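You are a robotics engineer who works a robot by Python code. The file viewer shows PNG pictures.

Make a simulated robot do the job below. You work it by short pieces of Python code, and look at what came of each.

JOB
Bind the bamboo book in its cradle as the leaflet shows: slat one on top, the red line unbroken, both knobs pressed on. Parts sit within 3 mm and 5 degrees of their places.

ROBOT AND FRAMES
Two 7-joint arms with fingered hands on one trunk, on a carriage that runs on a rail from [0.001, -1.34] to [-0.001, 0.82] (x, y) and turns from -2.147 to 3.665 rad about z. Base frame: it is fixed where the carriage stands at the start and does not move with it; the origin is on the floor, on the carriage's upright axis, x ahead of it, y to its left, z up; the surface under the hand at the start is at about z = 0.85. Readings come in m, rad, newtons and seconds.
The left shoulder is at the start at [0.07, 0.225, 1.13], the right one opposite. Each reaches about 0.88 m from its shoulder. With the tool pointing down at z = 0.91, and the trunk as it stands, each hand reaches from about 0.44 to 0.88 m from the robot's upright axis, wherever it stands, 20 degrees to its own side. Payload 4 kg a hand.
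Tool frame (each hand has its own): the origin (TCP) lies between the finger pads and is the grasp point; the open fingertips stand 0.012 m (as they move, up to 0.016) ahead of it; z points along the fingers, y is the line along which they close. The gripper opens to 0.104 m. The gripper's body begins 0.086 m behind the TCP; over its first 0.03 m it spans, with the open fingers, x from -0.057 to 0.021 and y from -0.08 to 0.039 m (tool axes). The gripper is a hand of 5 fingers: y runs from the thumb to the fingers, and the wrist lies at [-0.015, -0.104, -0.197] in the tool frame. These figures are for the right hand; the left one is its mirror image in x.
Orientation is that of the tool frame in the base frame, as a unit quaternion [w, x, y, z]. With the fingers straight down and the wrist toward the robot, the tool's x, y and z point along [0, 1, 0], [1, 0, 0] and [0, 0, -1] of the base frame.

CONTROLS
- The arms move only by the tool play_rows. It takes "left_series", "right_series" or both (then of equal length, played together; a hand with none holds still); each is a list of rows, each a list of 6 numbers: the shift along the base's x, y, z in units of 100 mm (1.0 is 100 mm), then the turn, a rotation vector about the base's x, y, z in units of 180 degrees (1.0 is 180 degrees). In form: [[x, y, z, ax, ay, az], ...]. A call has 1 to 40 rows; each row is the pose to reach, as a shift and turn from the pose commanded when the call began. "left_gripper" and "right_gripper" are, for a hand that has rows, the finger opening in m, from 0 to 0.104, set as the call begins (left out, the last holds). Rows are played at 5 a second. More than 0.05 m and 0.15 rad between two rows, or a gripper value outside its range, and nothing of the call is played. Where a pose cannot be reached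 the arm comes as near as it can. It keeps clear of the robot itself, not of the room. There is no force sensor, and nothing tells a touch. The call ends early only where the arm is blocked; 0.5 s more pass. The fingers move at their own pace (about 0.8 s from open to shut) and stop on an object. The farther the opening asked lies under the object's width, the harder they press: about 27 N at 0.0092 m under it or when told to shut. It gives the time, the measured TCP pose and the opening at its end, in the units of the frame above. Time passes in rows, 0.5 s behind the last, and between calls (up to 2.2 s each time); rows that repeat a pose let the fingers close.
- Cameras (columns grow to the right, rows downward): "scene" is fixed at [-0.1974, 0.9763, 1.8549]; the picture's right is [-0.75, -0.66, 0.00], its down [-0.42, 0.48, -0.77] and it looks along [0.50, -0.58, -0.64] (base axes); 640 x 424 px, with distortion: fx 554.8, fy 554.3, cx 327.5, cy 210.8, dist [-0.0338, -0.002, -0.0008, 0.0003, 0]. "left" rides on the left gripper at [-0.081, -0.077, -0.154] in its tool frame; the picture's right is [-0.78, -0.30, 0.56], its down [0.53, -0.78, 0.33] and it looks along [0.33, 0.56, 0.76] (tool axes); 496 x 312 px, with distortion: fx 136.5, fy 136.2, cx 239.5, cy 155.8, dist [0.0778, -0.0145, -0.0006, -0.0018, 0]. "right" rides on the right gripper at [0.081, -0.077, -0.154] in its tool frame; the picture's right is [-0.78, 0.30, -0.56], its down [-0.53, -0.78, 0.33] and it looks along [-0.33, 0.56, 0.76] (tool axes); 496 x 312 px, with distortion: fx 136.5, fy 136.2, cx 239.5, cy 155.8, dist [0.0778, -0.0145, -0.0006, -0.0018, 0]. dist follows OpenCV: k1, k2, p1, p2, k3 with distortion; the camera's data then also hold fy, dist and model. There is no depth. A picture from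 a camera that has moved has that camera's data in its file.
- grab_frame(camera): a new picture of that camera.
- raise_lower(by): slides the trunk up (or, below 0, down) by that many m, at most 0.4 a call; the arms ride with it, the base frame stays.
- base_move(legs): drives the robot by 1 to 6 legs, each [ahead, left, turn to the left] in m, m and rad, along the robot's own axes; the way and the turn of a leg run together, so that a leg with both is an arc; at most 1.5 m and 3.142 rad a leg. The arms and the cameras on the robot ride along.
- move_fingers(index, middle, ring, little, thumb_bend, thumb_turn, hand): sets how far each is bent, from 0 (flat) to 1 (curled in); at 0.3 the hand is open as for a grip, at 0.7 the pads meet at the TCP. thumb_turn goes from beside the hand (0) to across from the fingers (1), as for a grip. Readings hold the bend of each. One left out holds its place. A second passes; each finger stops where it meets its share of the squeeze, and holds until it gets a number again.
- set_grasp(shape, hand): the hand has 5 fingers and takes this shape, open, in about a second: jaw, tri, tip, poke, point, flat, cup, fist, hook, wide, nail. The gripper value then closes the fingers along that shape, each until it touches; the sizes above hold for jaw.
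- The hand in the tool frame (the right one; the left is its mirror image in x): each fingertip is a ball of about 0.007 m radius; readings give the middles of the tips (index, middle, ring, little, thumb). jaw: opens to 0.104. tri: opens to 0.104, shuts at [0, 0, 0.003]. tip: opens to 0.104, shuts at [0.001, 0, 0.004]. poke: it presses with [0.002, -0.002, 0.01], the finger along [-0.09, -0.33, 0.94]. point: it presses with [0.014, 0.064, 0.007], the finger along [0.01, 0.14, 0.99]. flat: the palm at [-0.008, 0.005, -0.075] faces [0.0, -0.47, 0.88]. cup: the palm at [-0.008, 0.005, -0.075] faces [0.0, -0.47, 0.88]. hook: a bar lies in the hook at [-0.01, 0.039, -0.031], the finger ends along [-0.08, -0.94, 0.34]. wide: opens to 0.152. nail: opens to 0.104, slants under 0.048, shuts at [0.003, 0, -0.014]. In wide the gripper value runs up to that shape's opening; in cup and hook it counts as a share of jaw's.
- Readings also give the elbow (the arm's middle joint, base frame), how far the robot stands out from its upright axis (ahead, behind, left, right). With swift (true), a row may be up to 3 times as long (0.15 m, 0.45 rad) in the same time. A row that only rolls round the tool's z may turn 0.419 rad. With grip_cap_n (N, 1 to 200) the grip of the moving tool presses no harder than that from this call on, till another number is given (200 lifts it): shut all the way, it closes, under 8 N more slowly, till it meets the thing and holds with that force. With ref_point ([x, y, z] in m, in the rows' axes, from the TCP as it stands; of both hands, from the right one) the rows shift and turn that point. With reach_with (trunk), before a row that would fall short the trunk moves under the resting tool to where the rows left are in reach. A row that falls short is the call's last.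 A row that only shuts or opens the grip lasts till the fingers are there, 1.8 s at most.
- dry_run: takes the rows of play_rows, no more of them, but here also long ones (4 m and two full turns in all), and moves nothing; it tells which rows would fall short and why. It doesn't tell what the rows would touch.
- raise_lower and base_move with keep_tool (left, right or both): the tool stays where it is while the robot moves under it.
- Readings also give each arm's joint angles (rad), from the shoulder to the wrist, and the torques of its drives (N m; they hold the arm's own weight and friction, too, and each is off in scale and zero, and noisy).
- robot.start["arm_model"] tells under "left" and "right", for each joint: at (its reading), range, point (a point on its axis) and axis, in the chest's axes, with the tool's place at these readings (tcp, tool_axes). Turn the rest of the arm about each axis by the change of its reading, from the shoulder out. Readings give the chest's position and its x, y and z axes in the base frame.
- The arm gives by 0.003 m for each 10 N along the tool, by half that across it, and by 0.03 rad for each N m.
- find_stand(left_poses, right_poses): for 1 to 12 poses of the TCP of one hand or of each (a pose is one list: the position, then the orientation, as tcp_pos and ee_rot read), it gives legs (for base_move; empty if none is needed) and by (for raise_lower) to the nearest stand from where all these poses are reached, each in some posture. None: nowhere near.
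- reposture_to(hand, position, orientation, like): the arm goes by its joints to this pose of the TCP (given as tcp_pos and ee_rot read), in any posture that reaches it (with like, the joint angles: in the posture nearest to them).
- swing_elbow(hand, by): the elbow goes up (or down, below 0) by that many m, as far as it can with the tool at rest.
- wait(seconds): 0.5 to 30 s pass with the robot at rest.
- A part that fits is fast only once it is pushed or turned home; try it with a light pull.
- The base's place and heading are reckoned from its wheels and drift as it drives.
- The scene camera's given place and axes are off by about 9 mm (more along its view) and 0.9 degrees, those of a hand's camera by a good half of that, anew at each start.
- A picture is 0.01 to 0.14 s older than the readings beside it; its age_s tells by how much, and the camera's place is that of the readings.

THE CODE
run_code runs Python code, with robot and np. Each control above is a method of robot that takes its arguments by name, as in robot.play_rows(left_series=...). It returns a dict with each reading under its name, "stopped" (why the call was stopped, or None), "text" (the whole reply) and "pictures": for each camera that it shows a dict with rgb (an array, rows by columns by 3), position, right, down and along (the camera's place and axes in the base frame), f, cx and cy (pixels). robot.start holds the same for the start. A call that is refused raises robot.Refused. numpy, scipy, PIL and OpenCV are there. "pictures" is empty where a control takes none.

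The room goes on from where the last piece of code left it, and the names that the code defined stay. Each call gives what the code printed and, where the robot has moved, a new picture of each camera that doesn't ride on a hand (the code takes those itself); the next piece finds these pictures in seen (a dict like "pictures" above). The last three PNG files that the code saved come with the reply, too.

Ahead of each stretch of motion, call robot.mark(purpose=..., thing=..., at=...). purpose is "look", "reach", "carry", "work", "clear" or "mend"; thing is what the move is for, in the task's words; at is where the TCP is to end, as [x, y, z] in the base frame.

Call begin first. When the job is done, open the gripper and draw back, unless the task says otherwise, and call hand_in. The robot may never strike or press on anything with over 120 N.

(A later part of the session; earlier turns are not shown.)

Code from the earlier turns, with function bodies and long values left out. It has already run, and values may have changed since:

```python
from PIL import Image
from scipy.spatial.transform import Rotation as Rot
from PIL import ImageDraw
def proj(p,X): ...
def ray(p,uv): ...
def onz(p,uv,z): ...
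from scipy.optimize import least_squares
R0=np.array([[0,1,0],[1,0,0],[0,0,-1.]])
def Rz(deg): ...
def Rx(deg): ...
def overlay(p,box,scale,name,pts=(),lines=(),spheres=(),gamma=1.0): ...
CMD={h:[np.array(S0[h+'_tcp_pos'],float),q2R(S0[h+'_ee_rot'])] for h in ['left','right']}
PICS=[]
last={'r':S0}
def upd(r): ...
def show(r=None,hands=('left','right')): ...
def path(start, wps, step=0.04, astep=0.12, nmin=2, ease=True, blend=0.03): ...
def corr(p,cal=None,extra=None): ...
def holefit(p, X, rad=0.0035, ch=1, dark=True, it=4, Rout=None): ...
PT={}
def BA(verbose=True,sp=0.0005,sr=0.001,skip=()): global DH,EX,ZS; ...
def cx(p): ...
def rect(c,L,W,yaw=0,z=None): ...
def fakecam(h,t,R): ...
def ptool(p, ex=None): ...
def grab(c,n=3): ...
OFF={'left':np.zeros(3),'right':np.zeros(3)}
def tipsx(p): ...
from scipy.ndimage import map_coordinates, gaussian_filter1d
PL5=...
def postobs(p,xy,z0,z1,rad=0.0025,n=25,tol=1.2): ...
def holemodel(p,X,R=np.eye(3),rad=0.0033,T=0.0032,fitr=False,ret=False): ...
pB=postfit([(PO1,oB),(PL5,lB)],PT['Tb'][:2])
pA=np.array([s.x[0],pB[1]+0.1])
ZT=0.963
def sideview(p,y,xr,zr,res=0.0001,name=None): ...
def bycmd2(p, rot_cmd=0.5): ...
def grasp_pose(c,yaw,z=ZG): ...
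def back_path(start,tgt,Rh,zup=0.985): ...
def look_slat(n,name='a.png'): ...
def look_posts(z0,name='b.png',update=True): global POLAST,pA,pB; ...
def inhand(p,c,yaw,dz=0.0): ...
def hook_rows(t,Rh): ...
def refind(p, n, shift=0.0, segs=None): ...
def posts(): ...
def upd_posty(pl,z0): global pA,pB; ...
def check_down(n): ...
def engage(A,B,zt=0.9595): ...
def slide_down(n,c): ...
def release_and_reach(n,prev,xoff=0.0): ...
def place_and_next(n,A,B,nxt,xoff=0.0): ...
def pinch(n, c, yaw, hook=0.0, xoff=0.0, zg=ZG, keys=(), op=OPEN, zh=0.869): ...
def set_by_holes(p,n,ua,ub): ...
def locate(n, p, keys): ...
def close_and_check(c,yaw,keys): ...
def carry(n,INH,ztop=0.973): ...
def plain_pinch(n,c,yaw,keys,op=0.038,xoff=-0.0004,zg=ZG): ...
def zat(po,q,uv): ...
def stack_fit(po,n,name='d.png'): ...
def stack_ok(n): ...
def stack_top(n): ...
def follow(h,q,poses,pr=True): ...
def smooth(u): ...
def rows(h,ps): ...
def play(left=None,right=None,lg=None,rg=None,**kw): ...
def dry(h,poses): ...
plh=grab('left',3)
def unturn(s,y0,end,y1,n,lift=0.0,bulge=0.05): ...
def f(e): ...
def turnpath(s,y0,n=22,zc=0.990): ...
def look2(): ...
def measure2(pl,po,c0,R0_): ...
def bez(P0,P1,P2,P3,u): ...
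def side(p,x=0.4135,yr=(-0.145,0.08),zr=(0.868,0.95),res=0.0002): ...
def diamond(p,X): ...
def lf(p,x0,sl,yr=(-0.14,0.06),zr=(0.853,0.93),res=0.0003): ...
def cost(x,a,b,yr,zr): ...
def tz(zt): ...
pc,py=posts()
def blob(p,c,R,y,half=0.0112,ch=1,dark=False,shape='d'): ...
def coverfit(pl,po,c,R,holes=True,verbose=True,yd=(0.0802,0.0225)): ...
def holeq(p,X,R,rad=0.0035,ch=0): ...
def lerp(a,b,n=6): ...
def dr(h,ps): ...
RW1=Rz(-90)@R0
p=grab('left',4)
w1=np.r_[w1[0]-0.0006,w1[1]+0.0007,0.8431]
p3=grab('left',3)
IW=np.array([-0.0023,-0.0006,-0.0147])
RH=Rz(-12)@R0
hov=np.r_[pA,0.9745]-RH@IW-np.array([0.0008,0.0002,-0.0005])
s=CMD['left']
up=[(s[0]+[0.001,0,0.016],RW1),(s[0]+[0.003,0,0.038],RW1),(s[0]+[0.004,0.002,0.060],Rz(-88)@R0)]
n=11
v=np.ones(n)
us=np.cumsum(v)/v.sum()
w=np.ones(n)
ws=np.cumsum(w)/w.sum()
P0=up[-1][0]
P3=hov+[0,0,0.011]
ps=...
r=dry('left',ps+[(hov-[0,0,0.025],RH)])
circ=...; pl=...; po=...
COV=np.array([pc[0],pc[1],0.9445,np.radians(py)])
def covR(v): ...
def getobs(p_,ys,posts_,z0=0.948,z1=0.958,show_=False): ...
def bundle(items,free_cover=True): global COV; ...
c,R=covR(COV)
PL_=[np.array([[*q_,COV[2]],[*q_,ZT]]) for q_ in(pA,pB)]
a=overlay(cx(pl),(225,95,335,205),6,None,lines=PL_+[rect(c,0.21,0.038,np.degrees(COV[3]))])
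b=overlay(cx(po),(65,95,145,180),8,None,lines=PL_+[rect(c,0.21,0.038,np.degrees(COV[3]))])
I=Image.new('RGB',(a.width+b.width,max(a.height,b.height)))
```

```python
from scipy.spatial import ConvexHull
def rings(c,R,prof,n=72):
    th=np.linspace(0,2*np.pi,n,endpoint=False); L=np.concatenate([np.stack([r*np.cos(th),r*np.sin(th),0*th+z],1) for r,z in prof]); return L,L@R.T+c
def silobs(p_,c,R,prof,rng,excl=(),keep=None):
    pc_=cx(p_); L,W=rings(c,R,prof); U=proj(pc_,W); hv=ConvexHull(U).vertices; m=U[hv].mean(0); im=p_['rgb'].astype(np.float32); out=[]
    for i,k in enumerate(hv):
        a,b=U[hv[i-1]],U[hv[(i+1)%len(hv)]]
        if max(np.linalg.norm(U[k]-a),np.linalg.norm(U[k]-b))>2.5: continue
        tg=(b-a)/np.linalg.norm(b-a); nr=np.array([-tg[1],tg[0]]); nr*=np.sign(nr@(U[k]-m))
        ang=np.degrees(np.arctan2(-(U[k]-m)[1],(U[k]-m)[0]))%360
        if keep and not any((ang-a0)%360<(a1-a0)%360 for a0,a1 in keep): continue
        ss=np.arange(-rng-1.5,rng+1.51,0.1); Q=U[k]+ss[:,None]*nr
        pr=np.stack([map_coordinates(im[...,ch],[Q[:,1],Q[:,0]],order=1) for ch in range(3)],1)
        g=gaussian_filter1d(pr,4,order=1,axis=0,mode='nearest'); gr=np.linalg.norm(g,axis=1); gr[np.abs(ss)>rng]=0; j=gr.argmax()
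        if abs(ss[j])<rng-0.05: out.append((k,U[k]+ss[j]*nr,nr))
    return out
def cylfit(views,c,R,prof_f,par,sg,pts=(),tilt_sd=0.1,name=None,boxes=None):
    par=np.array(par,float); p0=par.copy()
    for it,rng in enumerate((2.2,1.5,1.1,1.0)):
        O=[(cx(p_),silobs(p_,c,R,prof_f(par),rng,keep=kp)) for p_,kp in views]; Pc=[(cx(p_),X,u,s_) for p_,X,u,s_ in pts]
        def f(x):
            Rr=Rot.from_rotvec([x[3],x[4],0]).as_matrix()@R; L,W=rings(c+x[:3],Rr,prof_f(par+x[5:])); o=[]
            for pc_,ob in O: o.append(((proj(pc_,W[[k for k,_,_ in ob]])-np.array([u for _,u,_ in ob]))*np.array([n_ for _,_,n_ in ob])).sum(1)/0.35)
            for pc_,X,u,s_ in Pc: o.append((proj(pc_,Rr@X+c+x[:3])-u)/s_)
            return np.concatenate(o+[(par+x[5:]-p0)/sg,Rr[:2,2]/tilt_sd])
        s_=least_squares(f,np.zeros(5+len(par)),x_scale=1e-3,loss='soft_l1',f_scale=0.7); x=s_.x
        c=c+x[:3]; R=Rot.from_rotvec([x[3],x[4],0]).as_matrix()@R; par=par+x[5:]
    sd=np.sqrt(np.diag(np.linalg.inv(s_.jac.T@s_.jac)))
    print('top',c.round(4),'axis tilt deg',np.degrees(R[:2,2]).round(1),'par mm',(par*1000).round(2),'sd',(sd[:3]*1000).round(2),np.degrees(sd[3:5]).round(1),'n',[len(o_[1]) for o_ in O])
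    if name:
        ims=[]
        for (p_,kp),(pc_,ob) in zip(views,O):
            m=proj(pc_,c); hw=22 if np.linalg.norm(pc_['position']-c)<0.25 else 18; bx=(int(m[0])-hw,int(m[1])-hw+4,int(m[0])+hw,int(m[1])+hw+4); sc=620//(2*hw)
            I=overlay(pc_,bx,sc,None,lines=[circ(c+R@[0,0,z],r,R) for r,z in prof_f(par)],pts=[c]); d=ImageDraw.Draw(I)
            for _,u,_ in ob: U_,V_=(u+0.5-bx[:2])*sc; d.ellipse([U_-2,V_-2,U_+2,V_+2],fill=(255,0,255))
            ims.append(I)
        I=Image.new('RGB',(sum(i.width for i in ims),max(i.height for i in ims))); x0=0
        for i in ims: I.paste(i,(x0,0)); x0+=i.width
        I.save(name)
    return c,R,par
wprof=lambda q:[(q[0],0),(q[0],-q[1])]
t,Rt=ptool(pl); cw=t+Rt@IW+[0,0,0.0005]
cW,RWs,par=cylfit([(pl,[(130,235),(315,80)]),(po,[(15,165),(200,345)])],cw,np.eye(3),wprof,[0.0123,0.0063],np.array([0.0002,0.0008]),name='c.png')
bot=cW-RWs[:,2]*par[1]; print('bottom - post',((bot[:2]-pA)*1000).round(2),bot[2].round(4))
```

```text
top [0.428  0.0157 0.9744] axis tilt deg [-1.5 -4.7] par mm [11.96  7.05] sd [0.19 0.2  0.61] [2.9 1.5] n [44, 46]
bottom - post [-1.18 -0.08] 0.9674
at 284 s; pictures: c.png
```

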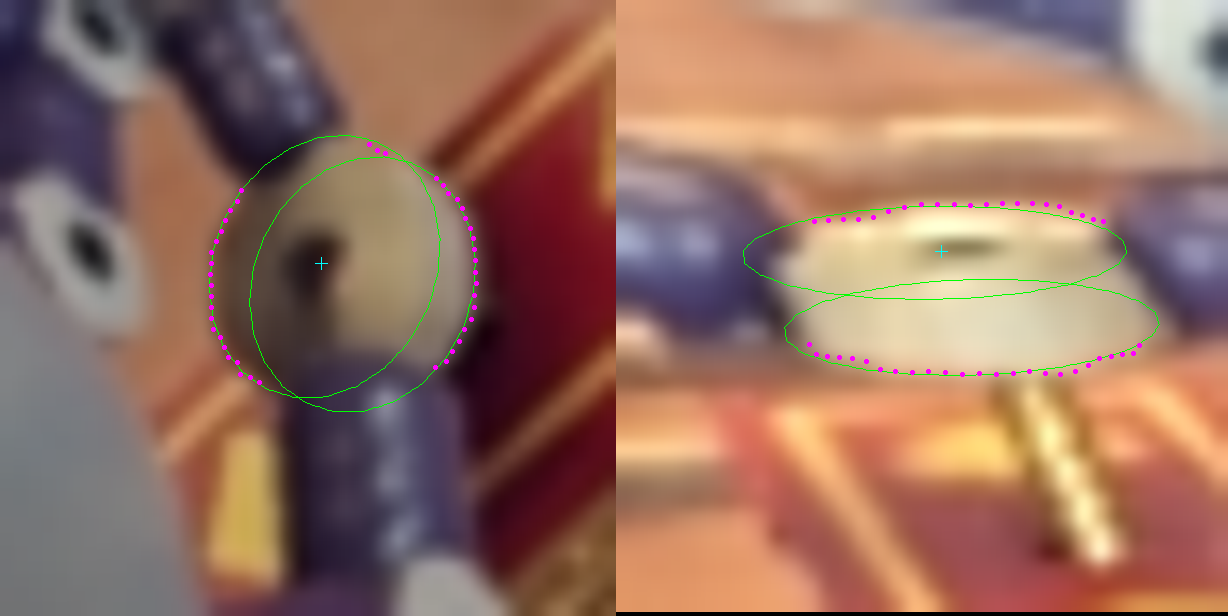

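```python
cT,RT,parT=cylfit([(PICS[161],[(250,150)]),(plh,None),(PICS[125] if PICS[125]['cam']=='left' else plh,None)][:2],PT['W1'].copy(),np.eye(3),wprof,[0.0122,0.0063],np.array([0.001,0.002]),tilt_sd=0.001,name='a.png')
cT2,RT2,parT2=cylfit([(p,None),(PL5,None)],PT['W2'].copy(),np.eye(3),wprof,[0.0122,0.0063],np.array([0.001,0.002]),tilt_sd=0.001,name='b.png')
print(holemodel(PL5,cT2,rad=0.003,T=0.006,fitr=True,ret=True),holemodel(PICS[161],cT,rad=0.003,T=0.006,fitr=True,ret=True))
uh=holeq(po,cW+[0.0018,0,0],np.eye(3),rad=0.003,ch=1); print(uh,proj(cx(po),cW))
cW,RWs,par=cylfit([(pl,[(130,235),(315,80)]),(po,[(25,155),(200,345)])],cW+[0.001,0,0],np.eye(3),wprof,parT,np.array([0.0001,0.0003]),pts=[(po,np.zeros(3),uh,0.08)],name='c.png')
bot=cW-RWs[:,2]*par[1]; print('top - post',((cW[:2]-pA)*1000).round(2),'bottom - post',((bot[:2]-pA)*1000).round(2),bot[2].round(4))
```

```text
top [ 0.4781 -0.102   0.8576] axis tilt deg [-0. -0.] par mm [12.49  0.16] sd [0.11 0.11 0.32] [0.1 0.1] n [50, 74]
top [ 0.3933 -0.2413  0.8564] axis tilt deg [-0.  0.] par mm [12.25  0.19] sd [0.07 0.13 0.27] [0.1 0.1] n [74, 74]
(array([426.31265668, 160.56754656,   0.63370578,   3.31456514]), np.float64(4.343171788590246)) (array([188.40937971, 204.22104155,   0.4689451 ,   2.63738671]), np.float64(5.28270133269107))
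[ 88.5701068 108.3728643] [ 87.6267817  108.28492884]
top [0.4265 0.0154 0.9732] axis tilt deg [-14.5  -7.1] par mm [12.49  0.18] sd [0.23 0.17 0.24] [1.4 1.8] n [46, 25]
top - post [-2.83 -1.03] bottom - post [-2.78 -1.  ] 0.973
at 284 s; pictures: a.png, b.png, c.png
```

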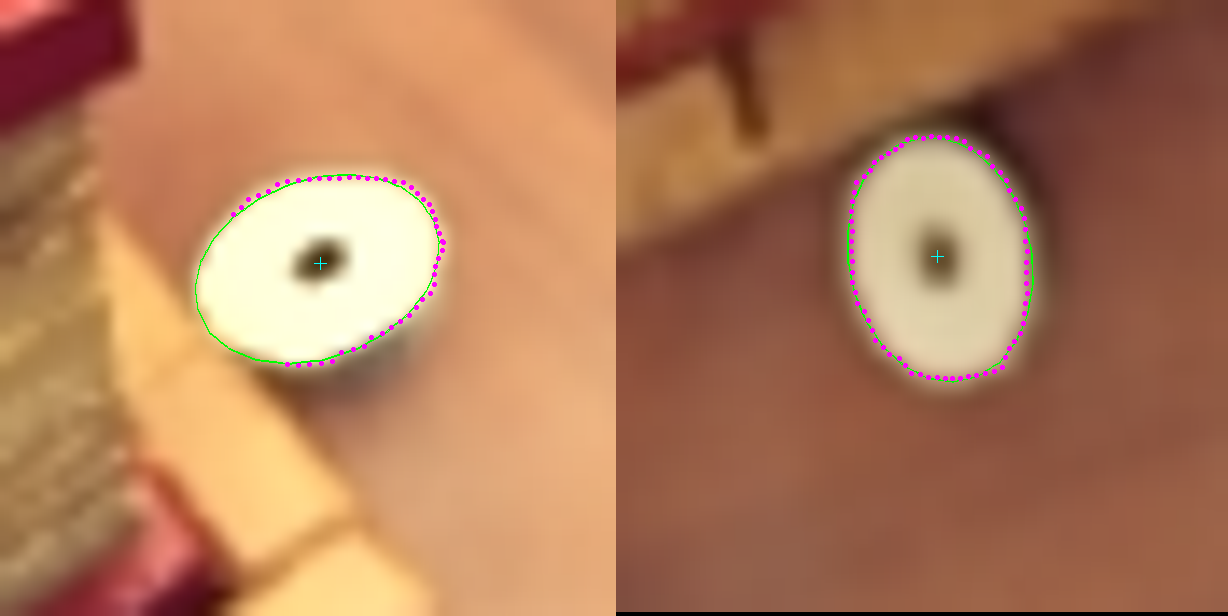

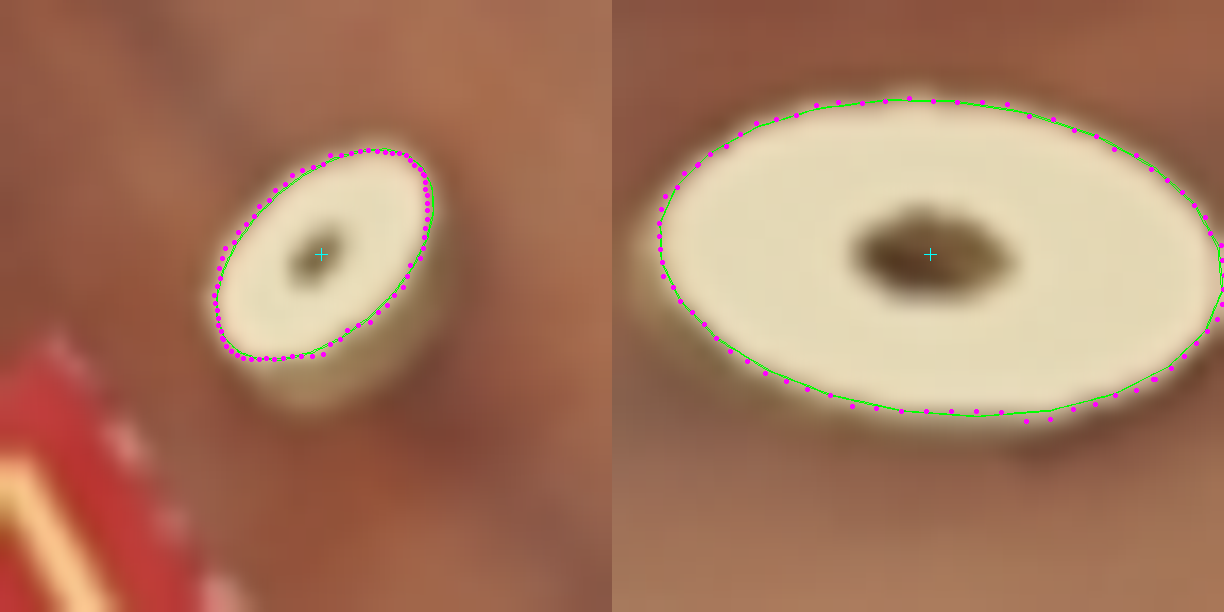

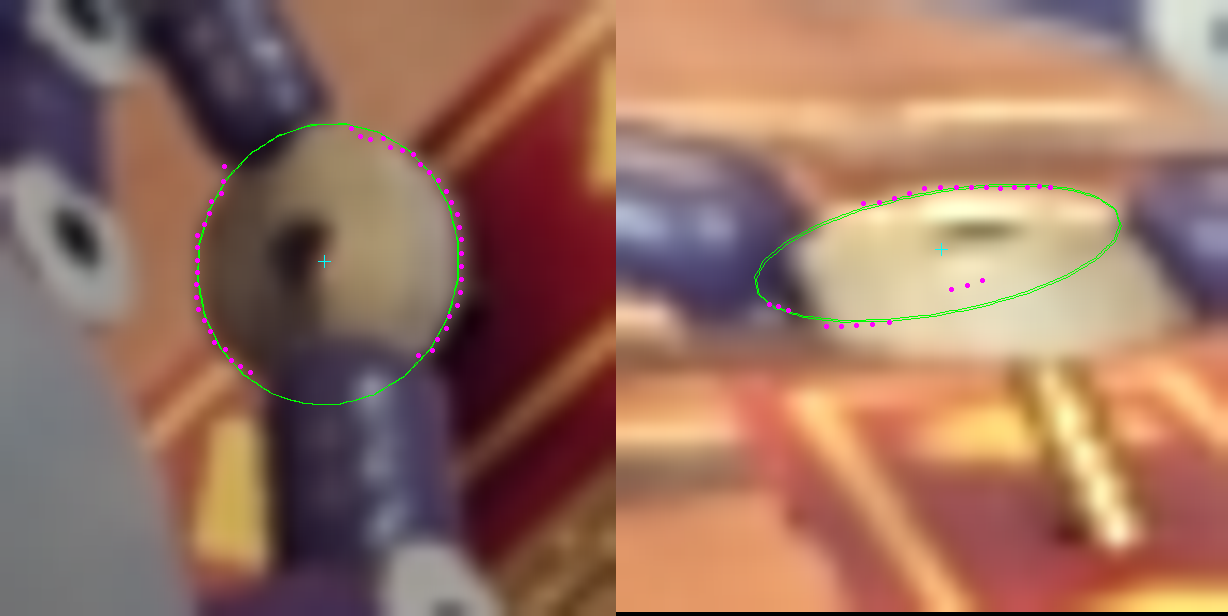

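```python
c0=np.array([0.4293,0.0160,0.9745])
cW,RWs,par=cylfit([(pl,[(130,235),(315,80)]),(po,[(25,155),(200,345)])],c0,np.eye(3),wprof,[0.0122,0.0062],np.array([0.0001,0.0002]),pts=[(po,np.zeros(3),uh,0.03)],name='c.png')
bot=cW-RWs[:,2]*par[1]; print('top - post',((cW[:2]-pA)*1000).round(2),'bottom - post',((bot[:2]-pA)*1000).round(2),bot[2].round(4))
def ovl(p_,c,R,prof,hw,sc):
    m=proj(cx(p_),c); bx=(int(m[0])-hw,int(m[1])-hw+4,int(m[0])+hw,int(m[1])+hw+4)
    return overlay(cx(p_),bx,sc,None,lines=[circ(c+R@[0,0,z],r,R) for r,z in prof],gamma=0.7)
a=ovl(pl,cW,RWs,[(0.0122,0),(0.0035,0),(0.0035,-0.0062)],15,20); b=ovl(po,cW,RWs,[(0.0122,0),(0.0035,0)],15,20)
I=Image.new('RGB',(1200,600)); I.paste(a,(0,0)); I.paste(b,(600,0)); I.save('b.png')
```

```text
top [0.429  0.0158 0.9742] axis tilt deg [ 3.5 -4.2] par mm [12.14  7.26] sd [0.04 0.2  0.07] [1.3 1.4] n [44, 47]
top - post [-0.42 -0.57] bottom - post [-0.86 -0.04] 0.9669
at 284 s; pictures: c.png, b.png
```

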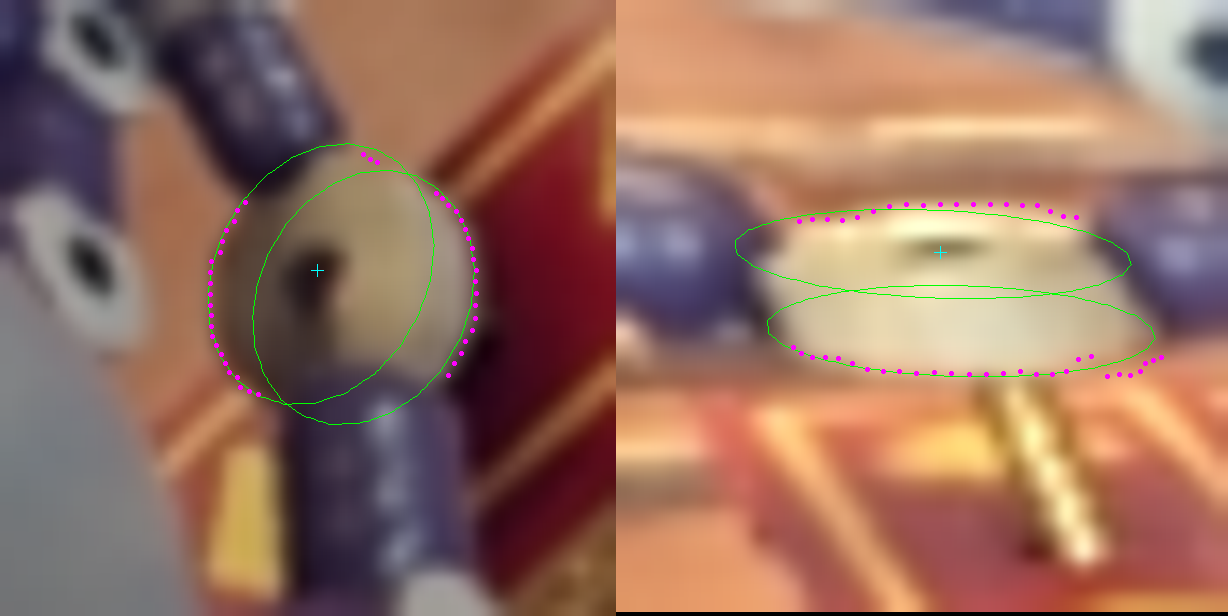

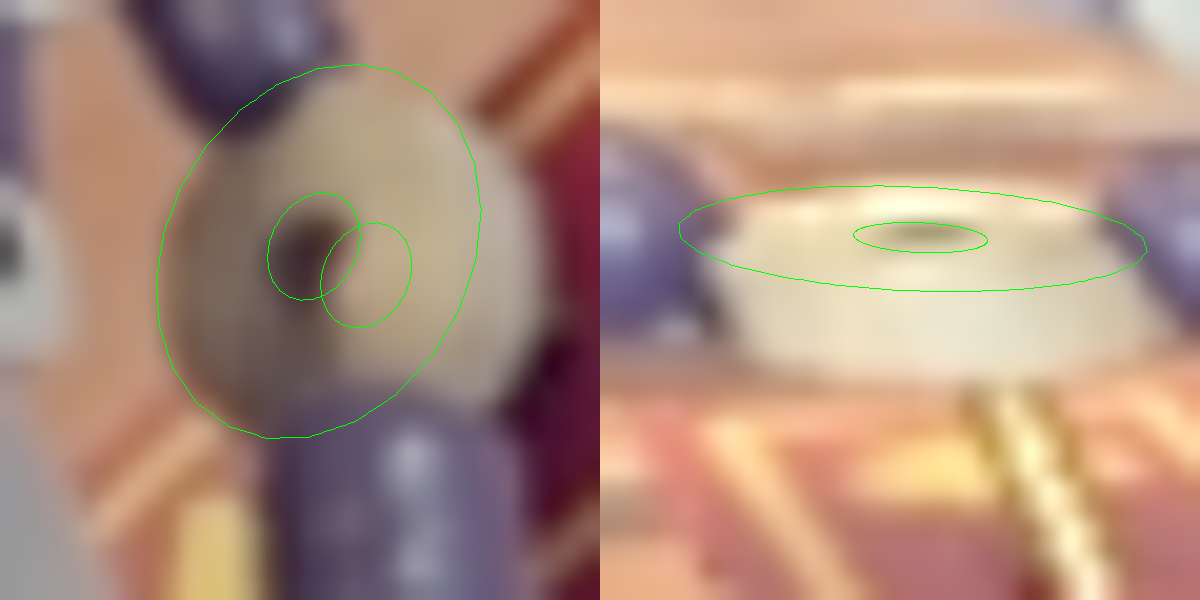

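```python
s=CMD['left']; d=np.array([0.0007,0.0003,0])
play(left=[(s[0]+d+[0,0,-z],s[1]) for z in(0.0015,0.003,0.006,0.0095,0.012)]); show(hands=['left'])
pl=grab('left',4); bycmd2(pl); po=grab('right',5); bycmd2(po)
ce=np.r_[pA,0.9622]
a=ovl(pl,ce,np.eye(3),[(0.0122,0)],20,15); b=ovl(po,ce,np.eye(3),[(0.0122,0)],20,15)
I=Image.new('RGB',(1200,600)); I.paste(a,(0,0)); I.paste(b,(600,0)); I.save('b.png')
```

```text
left tcp [0.4308 0.0187 0.9486] err mm [0.5 0.1 0.3] rot err deg [ 0.2   0.31 -0.02] w 0.0176
   tips [[-0.0026, 0.0155, -0.0149], [0.0095, -0.0031, -0.0597], [0.0244, -0.0033, -0.0657], [0.0373, -0.0048, -0.0708], [-0.002, -0.0167, -0.0159]] bend [0.72, 1.0, 1.0, 1.0, 0.5, 1.0]
   q [0.833, 0.499, -1.386, 2.135, 0.305, -1.55, 1.264] tau [11.17, 0.32, 5.66, 4.02, -0.67, 0.22, 0.03] elbow [0.3025, 0.3704, 1.1064]
t 284.9 chest [-0.0, 0.0005, 1.3098]
at 285 s; pictures: scene, b.png
```

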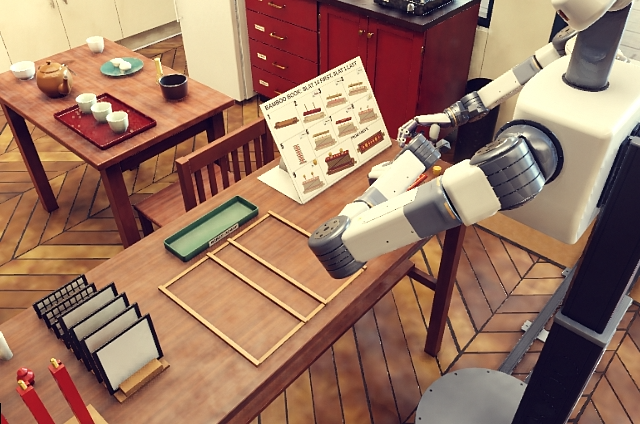

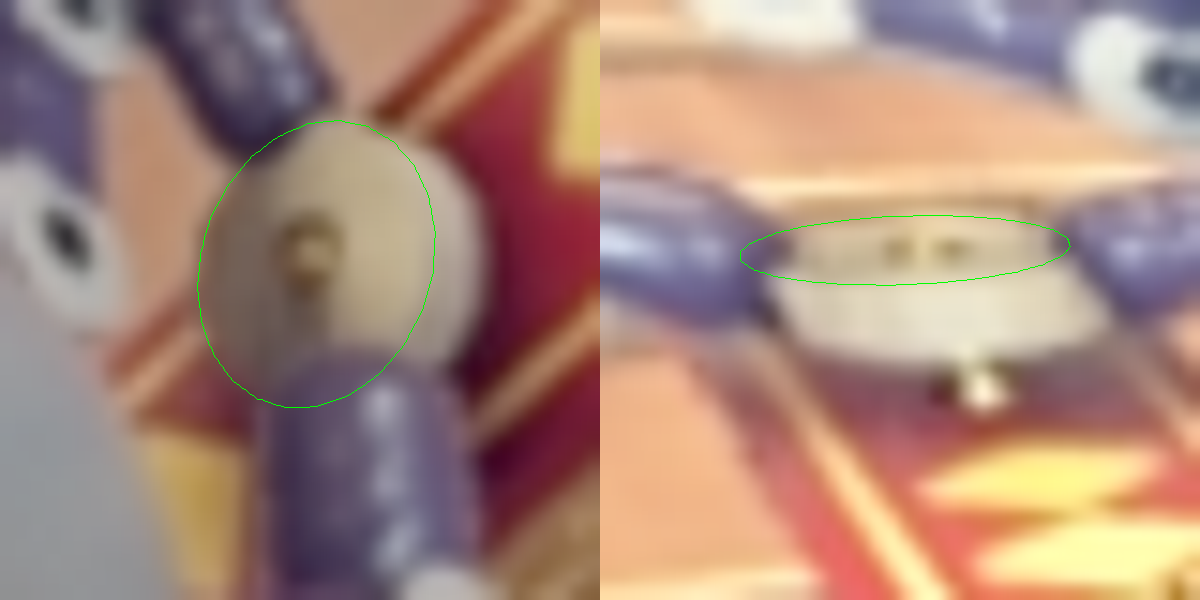

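```python
s=CMD['left']
play(left=[(s[0]+[0,0,-z],s[1]) for z in(0.005,0.0088)]); show(hands=['left'])
res=[]
for yw in range(-110,-10,10):
    for al in range(-45,1,15):
        R_=Rx(al)@Rz(yw)@R0; t_=np.array([0.51,0.215,1.055])-R_@np.array([-0.081,-0.077,-0.154]); fc=fakecam('left',t_,R_)
        U=proj(fc,np.array([[*pA,0.985],[*pA,0.945],[*pB,0.985],[*pB,0.945]]))
        if U[:,0].min()>275 and U[:,0].max()<450 and U[:,1].min()>30 and U[:,1].max()<280:
            o=follow('left',np.array(last['r']['left_joint angles']),lerp(tuple(CMD['left']),(t_,R_)),pr=False)
            print(yw,al,t_.round(3),U.round(0)[[0,3]].tolist(),'rot',round(np.degrees(Rot.from_matrix(R_@CMD['left'][1].T).magnitude())),o[-1][0].round(2),round(max(x[1] for x in o),2),round(o[-1][2],2))
```

```text
left tcp [0.4316 0.0193 0.9393] err mm [ 1.3  0.7 -0.2] rot err deg [ 0.09  0.07 -0.02] w 0.0179
   tips [[-0.0026, 0.0155, -0.0149], [0.0095, -0.0031, -0.0597], [0.0244, -0.0033, -0.0657], [0.0376, -0.0045, -0.0706], [-0.002, -0.0167, -0.0159]] bend [0.72, 1.0, 1.0, 1.0, 0.5, 1.0]
   q [0.82, 0.503, -1.395, 2.121, 0.288, -1.529, 1.264] tau [10.74, 0.8, 5.32, 3.35, -0.37, 0.03, 0.02] elbow [0.2991, 0.3695, 1.1018]
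t 285.7 chest [-0.0004, 0.0006, 1.3099]
-110 -45 [0.56  0.035 1.017] [[319.0, 120.0], [306.0, 138.0]] rot 105 [ 0.75  0.35 -0.6   1.11  2.03 -1.47 -1.73] 0.0 0.54
-100 -45 [0.576 0.043 1.01 ] [[339.0, 116.0], [320.0, 133.0]] rot 97 [ 0.72  0.33 -0.52  1.08  1.98 -1.43 -1.61] 0.0 0.58
-100 -30 [0.576 0.06  0.967] [[308.0, 86.0], [291.0, 104.0]] rot 92 [ 0.78  0.4  -0.71  1.1   1.88 -1.35 -1.54] 0.0 0.65
-90 -45 [0.591 0.052 1.001] [[362.0, 113.0], [337.0, 129.0]] rot 88 [ 0.68  0.31 -0.44  1.06  1.93 -1.37 -1.49] 0.0 0.63
-90 -30 [0.591 0.071 0.96 ] [[335.0, 75.0], [312.0, 94.0]] rot 83 [ 0.74  0.4  -0.63  1.1   1.82 -1.3  -1.42] 0.0 0.71
-80 -45 [0.603 0.062 0.99 ] [[390.0, 112.0], [357.0, 128.0]] rot 80 [ 0.65  0.3  -0.38  1.06  1.87 -1.31 -1.37] 0.0 0.69
-80 -30 [0.603 0.085 0.953] [[368.0, 65.0], [337.0, 85.0]] rot 74 [ 0.7   0.4  -0.56  1.1   1.76 -1.24 -1.29] 0.0 0.77
-70 -45 [0.612 0.075 0.978] [[422.0, 115.0], [380.0, 128.0]] rot 72 [ 0.61  0.3  -0.32  1.07  1.81 -1.24 -1.23] 0.0 0.7
-70 -30 [0.612 0.099 0.944] [[410.0, 57.0], [368.0, 77.0]] rot 65 [ 0.65  0.4  -0.5   1.13  1.69 -1.17 -1.15] 0.0 0.8
at 286 s; pictures: scene
```

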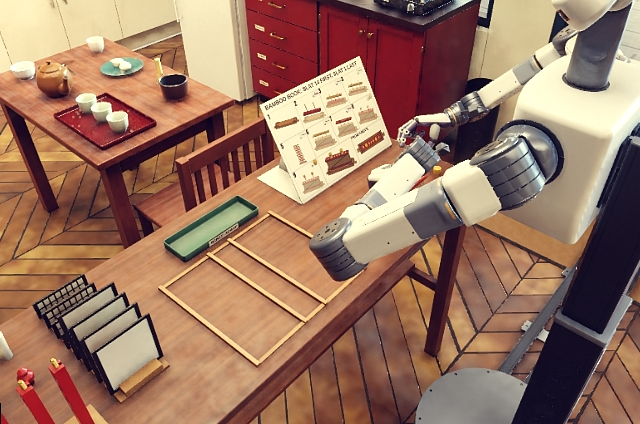

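```python
sL=CMD['left']; sR=CMD['right']
ROL=Rx(-30)@Rz(-80)@R0; OBSL=(np.array([0.503,0.203,1.048])-ROL@np.array([-0.081,-0.077,-0.154]),ROL)
upL=[(sL[0]+[0,0,0.011],sL[1]),(sL[0]+[0,0,0.028],sL[1])]
psL=upL+path(upL[-1],[(np.array([0.47,0.04,0.985]),Rx(-8)@Rz(-30)@R0),OBSL],step=0.03,astep=0.135,blend=0.03)
RW2=Rz(-50)@R0; w2=np.r_[0.3931,-0.2407,0.857]-RW2@np.array([0.002,0,-0.0145])-np.r_[OFF['right'][:2],0]; w2[2]=0.8436; print(w2)
psR=path(sR,[(np.array([0.455,-0.25,0.945]),Rx(8)@Rz(-15)@R0),(w2+[0,0,0.06],RW2),(w2+[0,0,0.03],RW2)],step=0.025,astep=0.135,blend=0.02)
n=max(len(psL),len(psR)); print(len(psL),len(psR)); pad=lambda a,n:a+[a[-1]]*(n-len(a))
r=robot.dry_run(left_series=rows('left',pad(psL,n+3)),right_series=rows('right',pad(psR,n)+[(w2,RW2),(w2+[0,0,0.12],RW2),(np.r_[pB,0.96],Rz(-15)@R0)])); print(r['text'])
if 'every row' in r['text']:
    robot.mark(purpose='clear',thing='first washer',at=OBSL[0].round(3).tolist())
    play(lg=0.036)
    robot.mark(purpose='reach',thing='second washer',at=w2.round(3).tolist())
    upd(robot.set_grasp(shape='nail',hand='right'))
    play(left=psL,right=psR,rg=0.035); show()
    pr=grab('right',4); bycmd2(pr); pol=grab('left',6); bycmd2(pol)
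    PL_=[np.array([[*q_,COV[2]],[*q_,ZT]]) for q_ in(pA,pB)]
    overlay(cx(pr),(130,80,330,260),5,'a.png',spheres=[(x,0.007) for x in tipsx(pr)[[0,4]]],pts=[PT['W2'],PT['K2']])
    overlay(cx(pol),(270,10,450,170),6,'b.png',lines=PL_+[rect(COV[:3],0.21,0.038,np.degrees(COV[3]))])
```

```text
[ 0.39032983 -0.24173064  0.8436    ]
14 15
every row is in reach
left fingertips at the last pose, as now bent (base frame): [[0.597, 0.066, 0.965], [0.605, 0.106, 0.994], [0.621, 0.113, 0.998], [0.634, 0.118, 1.001], [0.592, 0.095, 0.95]]
right fingertips at the last pose, as now bent (base frame): [[0.465, -0.084, 0.955], [0.461, -0.1, 0.955], [0.418, -0.106, 1.014], [0.414, -0.118, 1.021], [0.399, -0.076, 0.956]]
left tcp [0.5957 0.074  0.9443] err mm [-0.4  1.5 -1.2] rot err deg [0.08 0.22 0.16] w 0.0366
   tips [[-0.0009, 0.026, -0.0146], [0.0089, -0.0041, -0.0464], [0.0239, -0.0075, -0.0555], [0.0363, -0.0092, -0.061], [-0.0002, -0.0258, -0.0153]] bend [0.66, 0.93, 0.95, 0.96, 0.46, 1.0]
   q [0.88, 0.559, -1.075, 1.127, 2.21, -0.967, -1.398] tau [16.84, 3.18, 6.19, 3.86, 0.93, 0.02, 0.08] elbow [0.3085, 0.3915, 1.1268]
right tcp [ 0.3912 -0.2426  0.8719] err mm [ 0.9 -0.9 -1.7] rot err deg [ 0.    0.   -0.12] w 0.0352
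   tips [[0.0019, 0.0244, -0.0137], [-0.009, -0.0034, -0.0473], [-0.0246, -0.0071, -0.0563], [-0.0361, -0.0086, -0.0613], [0.002, -0.0262, -0.0151]] bend [0.68, 0.93, 0.95, 0.96, 0.47, 1.0]
   q [0.827, 0.876, -1.614, 2.161, -2.819, 1.77, -0.88] tau [10.36, 4.4, 6.05, 4.51, -0.35, -0.06, 0.13] elbow [0.2429, -0.4734, 1.1533]
t 291.5 chest [-0.0, 0.0007, 1.3098]
at 292 s; pictures: scene, a.png, b.png
```

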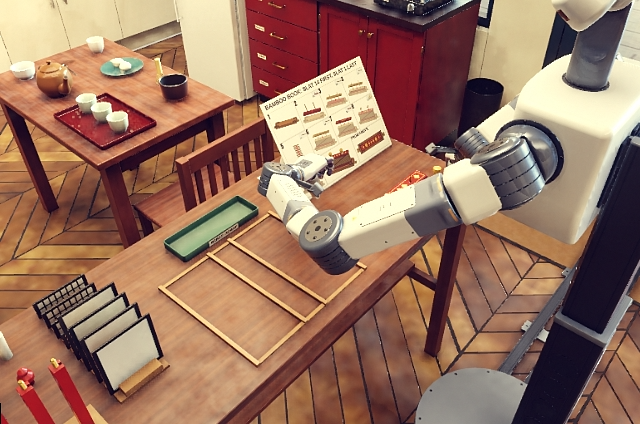

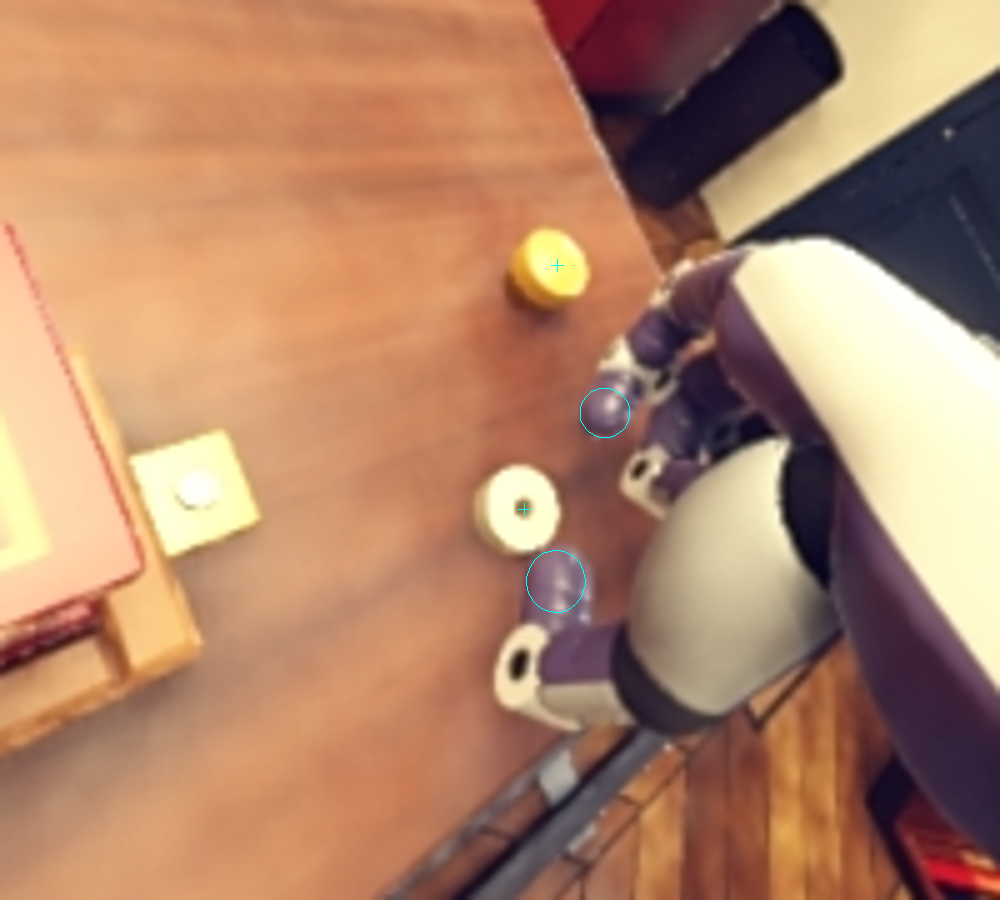

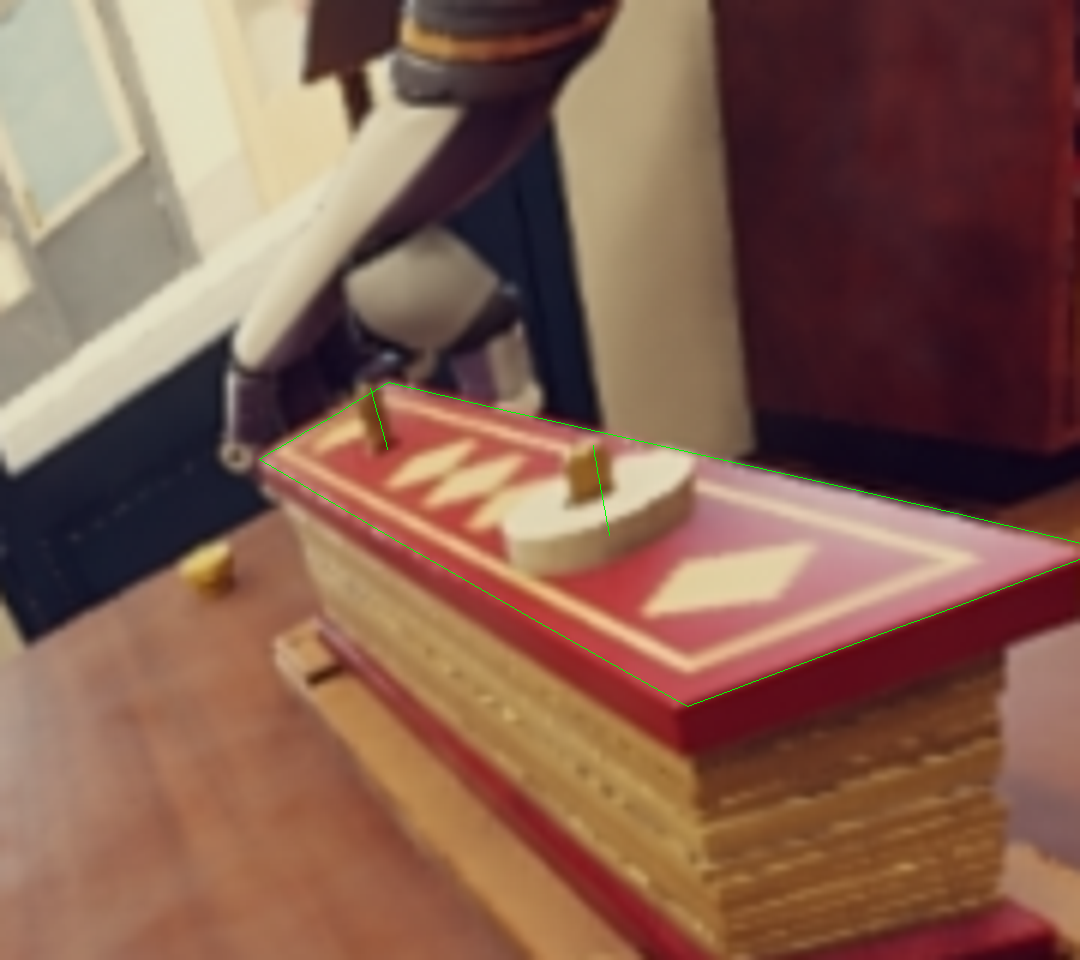

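```python
uh=holefit(pr,PT['W2'],rad=0.0033,ch=2); X=onz(cx(pr),uh,0.858)[0]; t,Rt=ptool(pr); print('seen',X.round(4),'true-cmd',((t-pr['cmd'])*1000).round(1))
w2=np.r_[(X-RW2@np.array([0.0022,-0.0006,0])-(t-pr['cmd']))[:2],0.8434]; print(w2)
play(right=[(w2+[0,0,z],RW2) for z in(0.018,0.008,0.002,0)]); show(hands=['right'])
```

```text
seen [ 0.3934 -0.2402  0.858 ] true-cmd [ 1.5 -0.4 -1.3]
[ 0.39066617 -0.24172517  0.8434    ]
right tcp [ 0.392  -0.2435  0.845 ] err mm [ 1.3 -1.8  1.6] rot err deg [ 0.    0.   -0.12] w 0.0351
   tips [[0.0019, 0.0236, -0.0144], [-0.009, -0.0034, -0.0473], [-0.0246, -0.0071, -0.0563], [-0.0361, -0.0086, -0.0613], [0.002, -0.0262, -0.0151]] bend [0.68, 0.93, 0.95, 0.96, 0.47, 1.0]
   q [0.85, 0.85, -1.702, 2.091, -2.833, 1.707, -0.827] tau [9.18, 3.38, 4.54, 3.82, -0.14, -0.31, 0.14] elbow [0.2478, -0.4668, 1.1457]
t 292.5 chest [-0.0002, 0.0008, 1.3082]
at 293 s; pictures: scene
```

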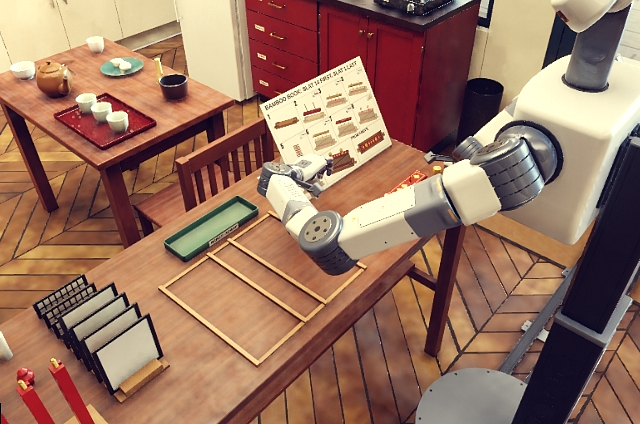

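```python
pr1=grab('right',3); bycmd2(pr1)
uh=holefit(pr1,X,rad=0.0033,ch=2); X1=onz(cx(pr1),uh,0.858)[0]; t,Rt=ptool(pr1); rel=Rt.T@(X1-t); print('washer in tool frame',(rel*1000).round(1))
if abs(rel[0]-0.002)<0.003 and abs(rel[1])<0.004:
    play(rg=0.014,grip_cap_n=6); show(hands=['right'])
    pr2=grab('right',3); bycmd2(pr2)
    robot.mark(purpose='carry',thing='second washer onto the right post',at=[round(pB[0],3),round(pB[1],3),0.939])
    play(right=[(w2+[0,0,0.008*k],RW2) for k in(0.7,1.7,2.7,3.7)]); show(hands=['right'])
    pr3=grab('right',4); bycmd2(pr3)
    ims=[overlay(cx(q_),(210,140,280,210),6,None,spheres=[(x,0.007) for x in tipsx(q_)[[0,4]]]) for q_ in(pr1,pr2,pr3)]
    I=Image.new('RGB',(1260,420)); [I.paste(a,(420*i,0)) for i,a in enumerate(ims)]; I.save('a.png')
else: overlay(cx(pr1),(210,140,280,210),10,'a.png',spheres=[(x,0.007) for x in tipsx(pr1)[[0,4]]])
```

```text
washer in tool frame [  2.8  -2.3 -15.2]
right tcp [ 0.3924 -0.2428  0.8436] err mm [ 1.7 -1.1  0.2] rot err deg [ 0.    0.   -0.12] w 0.0194
   tips [[0.0033, 0.016, -0.014], [-0.0088, -0.0038, -0.056], [-0.0246, -0.0067, -0.0622], [-0.0363, -0.0073, -0.0682], [0.0033, -0.0173, -0.015]] bend [0.73, 0.99, 1.0, 1.0, 0.5, 1.0]
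   q [0.848, 0.85, -1.703, 2.091, -2.833, 1.705, -0.827] tau [10.47, 4.47, 5.25, 4.65, -0.24, -0.12, 0.08] elbow [0.2478, -0.4668, 1.1457]
t 293.8 chest [-0.0001, 0.0009, 1.3082]
right tcp [ 0.3927 -0.2423  0.8724] err mm [ 2.  -0.6 -0.6] rot err deg [ 0.07  0.15 -0.12] w 0.0179
   tips [[0.0033, 0.016, -0.014], [-0.0092, -0.0038, -0.0595], [-0.0249, -0.005, -0.0651], [-0.0371, -0.0052, -0.0707], [0.0033, -0.0173, -0.015]] bend [0.72, 1.0, 1.0, 1.0, 0.5, 1.0]
   q [0.934, 0.867, -1.735, 2.159, -2.77, 1.745, -0.812] tau [11.58, 4.26, 5.88, 4.1, -0.29, 0.0, 0.13] elbow [0.2573, -0.4729, 1.1681]
t 295.1 chest [-0.0006, -0.0006, 1.3097]
at 295 s; pictures: scene, a.png
```

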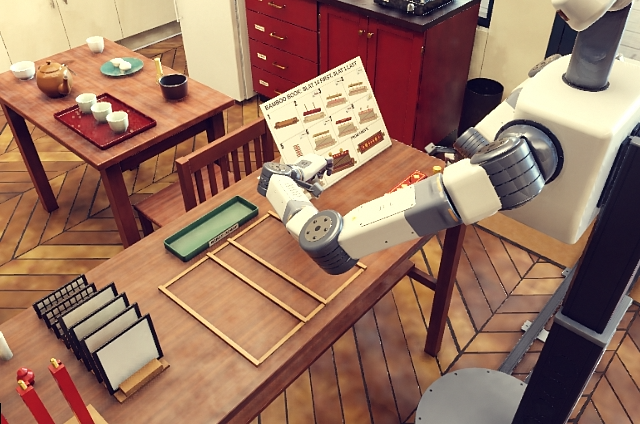

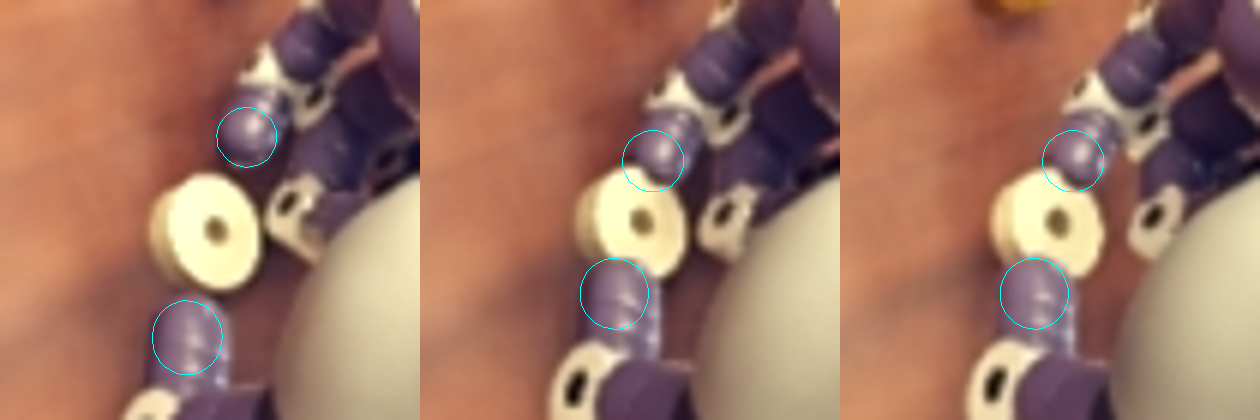

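```python
def inhand_pt(p_,uv,zt):
    t,Rt=ptool(p_); c0,d=ray(cx(p_),uv); d=Rt.T@d[0]; c0=Rt.T@(c0-t); return c0+d*(zt-c0[2])/d[2]
t,Rt=ptool(pr3); uh=holeq(pr3,t+Rt@np.array([0.003,-0.001,-0.015]),np.eye(3),rad=0.0033,ch=2); IW2=inhand_pt(pr3,uh,-0.0150); print((IW2*1000).round(1))
RH=Rz(-20)@R0; hov=np.r_[pB,0.9745]-RH@IW2-np.array([0.0014,-0.0004,-0.001]); s=CMD['right']
def arc(s,y0,hov,y1,n,a1,a2,lift=0.011,tail=True):
    v=np.ones(n); v[0]=0.7; v[-1]=0.5; v[-2]=0.8; us=np.cumsum(v)/v.sum(); w=np.ones(n); w[0]=0.5; w[-1]=0.4; w[-2]=0.8; ws=np.cumsum(w)/w.sum(); P3=hov+[0,0,lift]
    ps=[(bez(s[0],s[0]+a1,P3+a2,P3,u),Rz(y0+(y1-y0)*a)@R0) for u,a in zip(us,ws)]
    return ps+([(hov+[0,0,lift*0.35],ps[-1][1]),(hov,ps[-1][1])] if tail else [])
ps=arc(s,-50,hov,-20,10,[0.012,0.0,0.11],[-0.003,-0.08,0.015])
def pp(ps): print(np.array([np.r_[q_[0],np.degrees(Rot.from_matrix(q_[1]@R0.T).as_rotvec()[2])] for q_ in ps]).round(3))
pp(ps); r=dry('right',ps+[(hov-[0,0,0.022],RH)])
if 'every row' in r['text']:
    play(right=ps); show(hands=['right'])
    pr=grab('right',5); bycmd2(pr); pol=grab('left',6); bycmd2(pol)
    t,Rt=ptool(pr); cw=t+Rt@IW2
    overlay(cx(pr),(130,100,290,240),6,'a.png',lines=PL_,pts=[cw])
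    overlay(cx(pol),(295,40,405,130),10,'b.png',lines=PL_,pts=[cw])
```

```text
[  2.8  -0.3 -15. ]
[[  0.394  -0.24    0.897 -48.276]
 [  0.398  -0.234   0.925 -44.828]
 [  0.403  -0.223   0.946 -41.379]
 [  0.409  -0.208   0.961 -37.931]
 [  0.413  -0.19    0.971 -34.483]
 [  0.418  -0.169   0.976 -31.034]
 [  0.422  -0.145   0.978 -27.586]
 [  0.425  -0.12    0.977 -24.138]
 [  0.427  -0.099   0.974 -21.379]
 [  0.428  -0.086   0.972 -20.   ]
 [  0.428  -0.086   0.964 -20.   ]
 [  0.428  -0.086   0.96  -20.   ]]
every row is in reach
right fingertips at the last pose, as now bent (base frame): [[0.445, -0.089, 0.951], [0.423, -0.094, 0.996], [0.416, -0.108, 1.002], [0.412, -0.119, 1.007], [0.414, -0.078, 0.952]]
right tcp [ 0.4293 -0.0864  0.9612] err mm [ 1.7 -0.4  0.7] rot err deg [ 0.13 -0.19  0.05] w 0.0178
   tips [[0.0033, 0.016, -0.014], [-0.0092, -0.0038, -0.0595], [-0.0249, -0.005, -0.0651], [-0.0371, -0.0052, -0.0707], [0.0033, -0.0173, -0.015]] bend [0.72, 1.0, 1.0, 1.0, 0.5, 1.0]
   q [1.312, 0.518, -1.854, 2.194, -2.555, 1.717, -1.028] tau [14.32, 0.86, 6.67, 2.86, -0.54, -0.12, 0.2] elbow [0.3617, -0.3776, 1.2265]
t 297.8 chest [-0.0, -0.0005, 1.3087]
at 298 s; pictures: scene, a.png, b.png
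```

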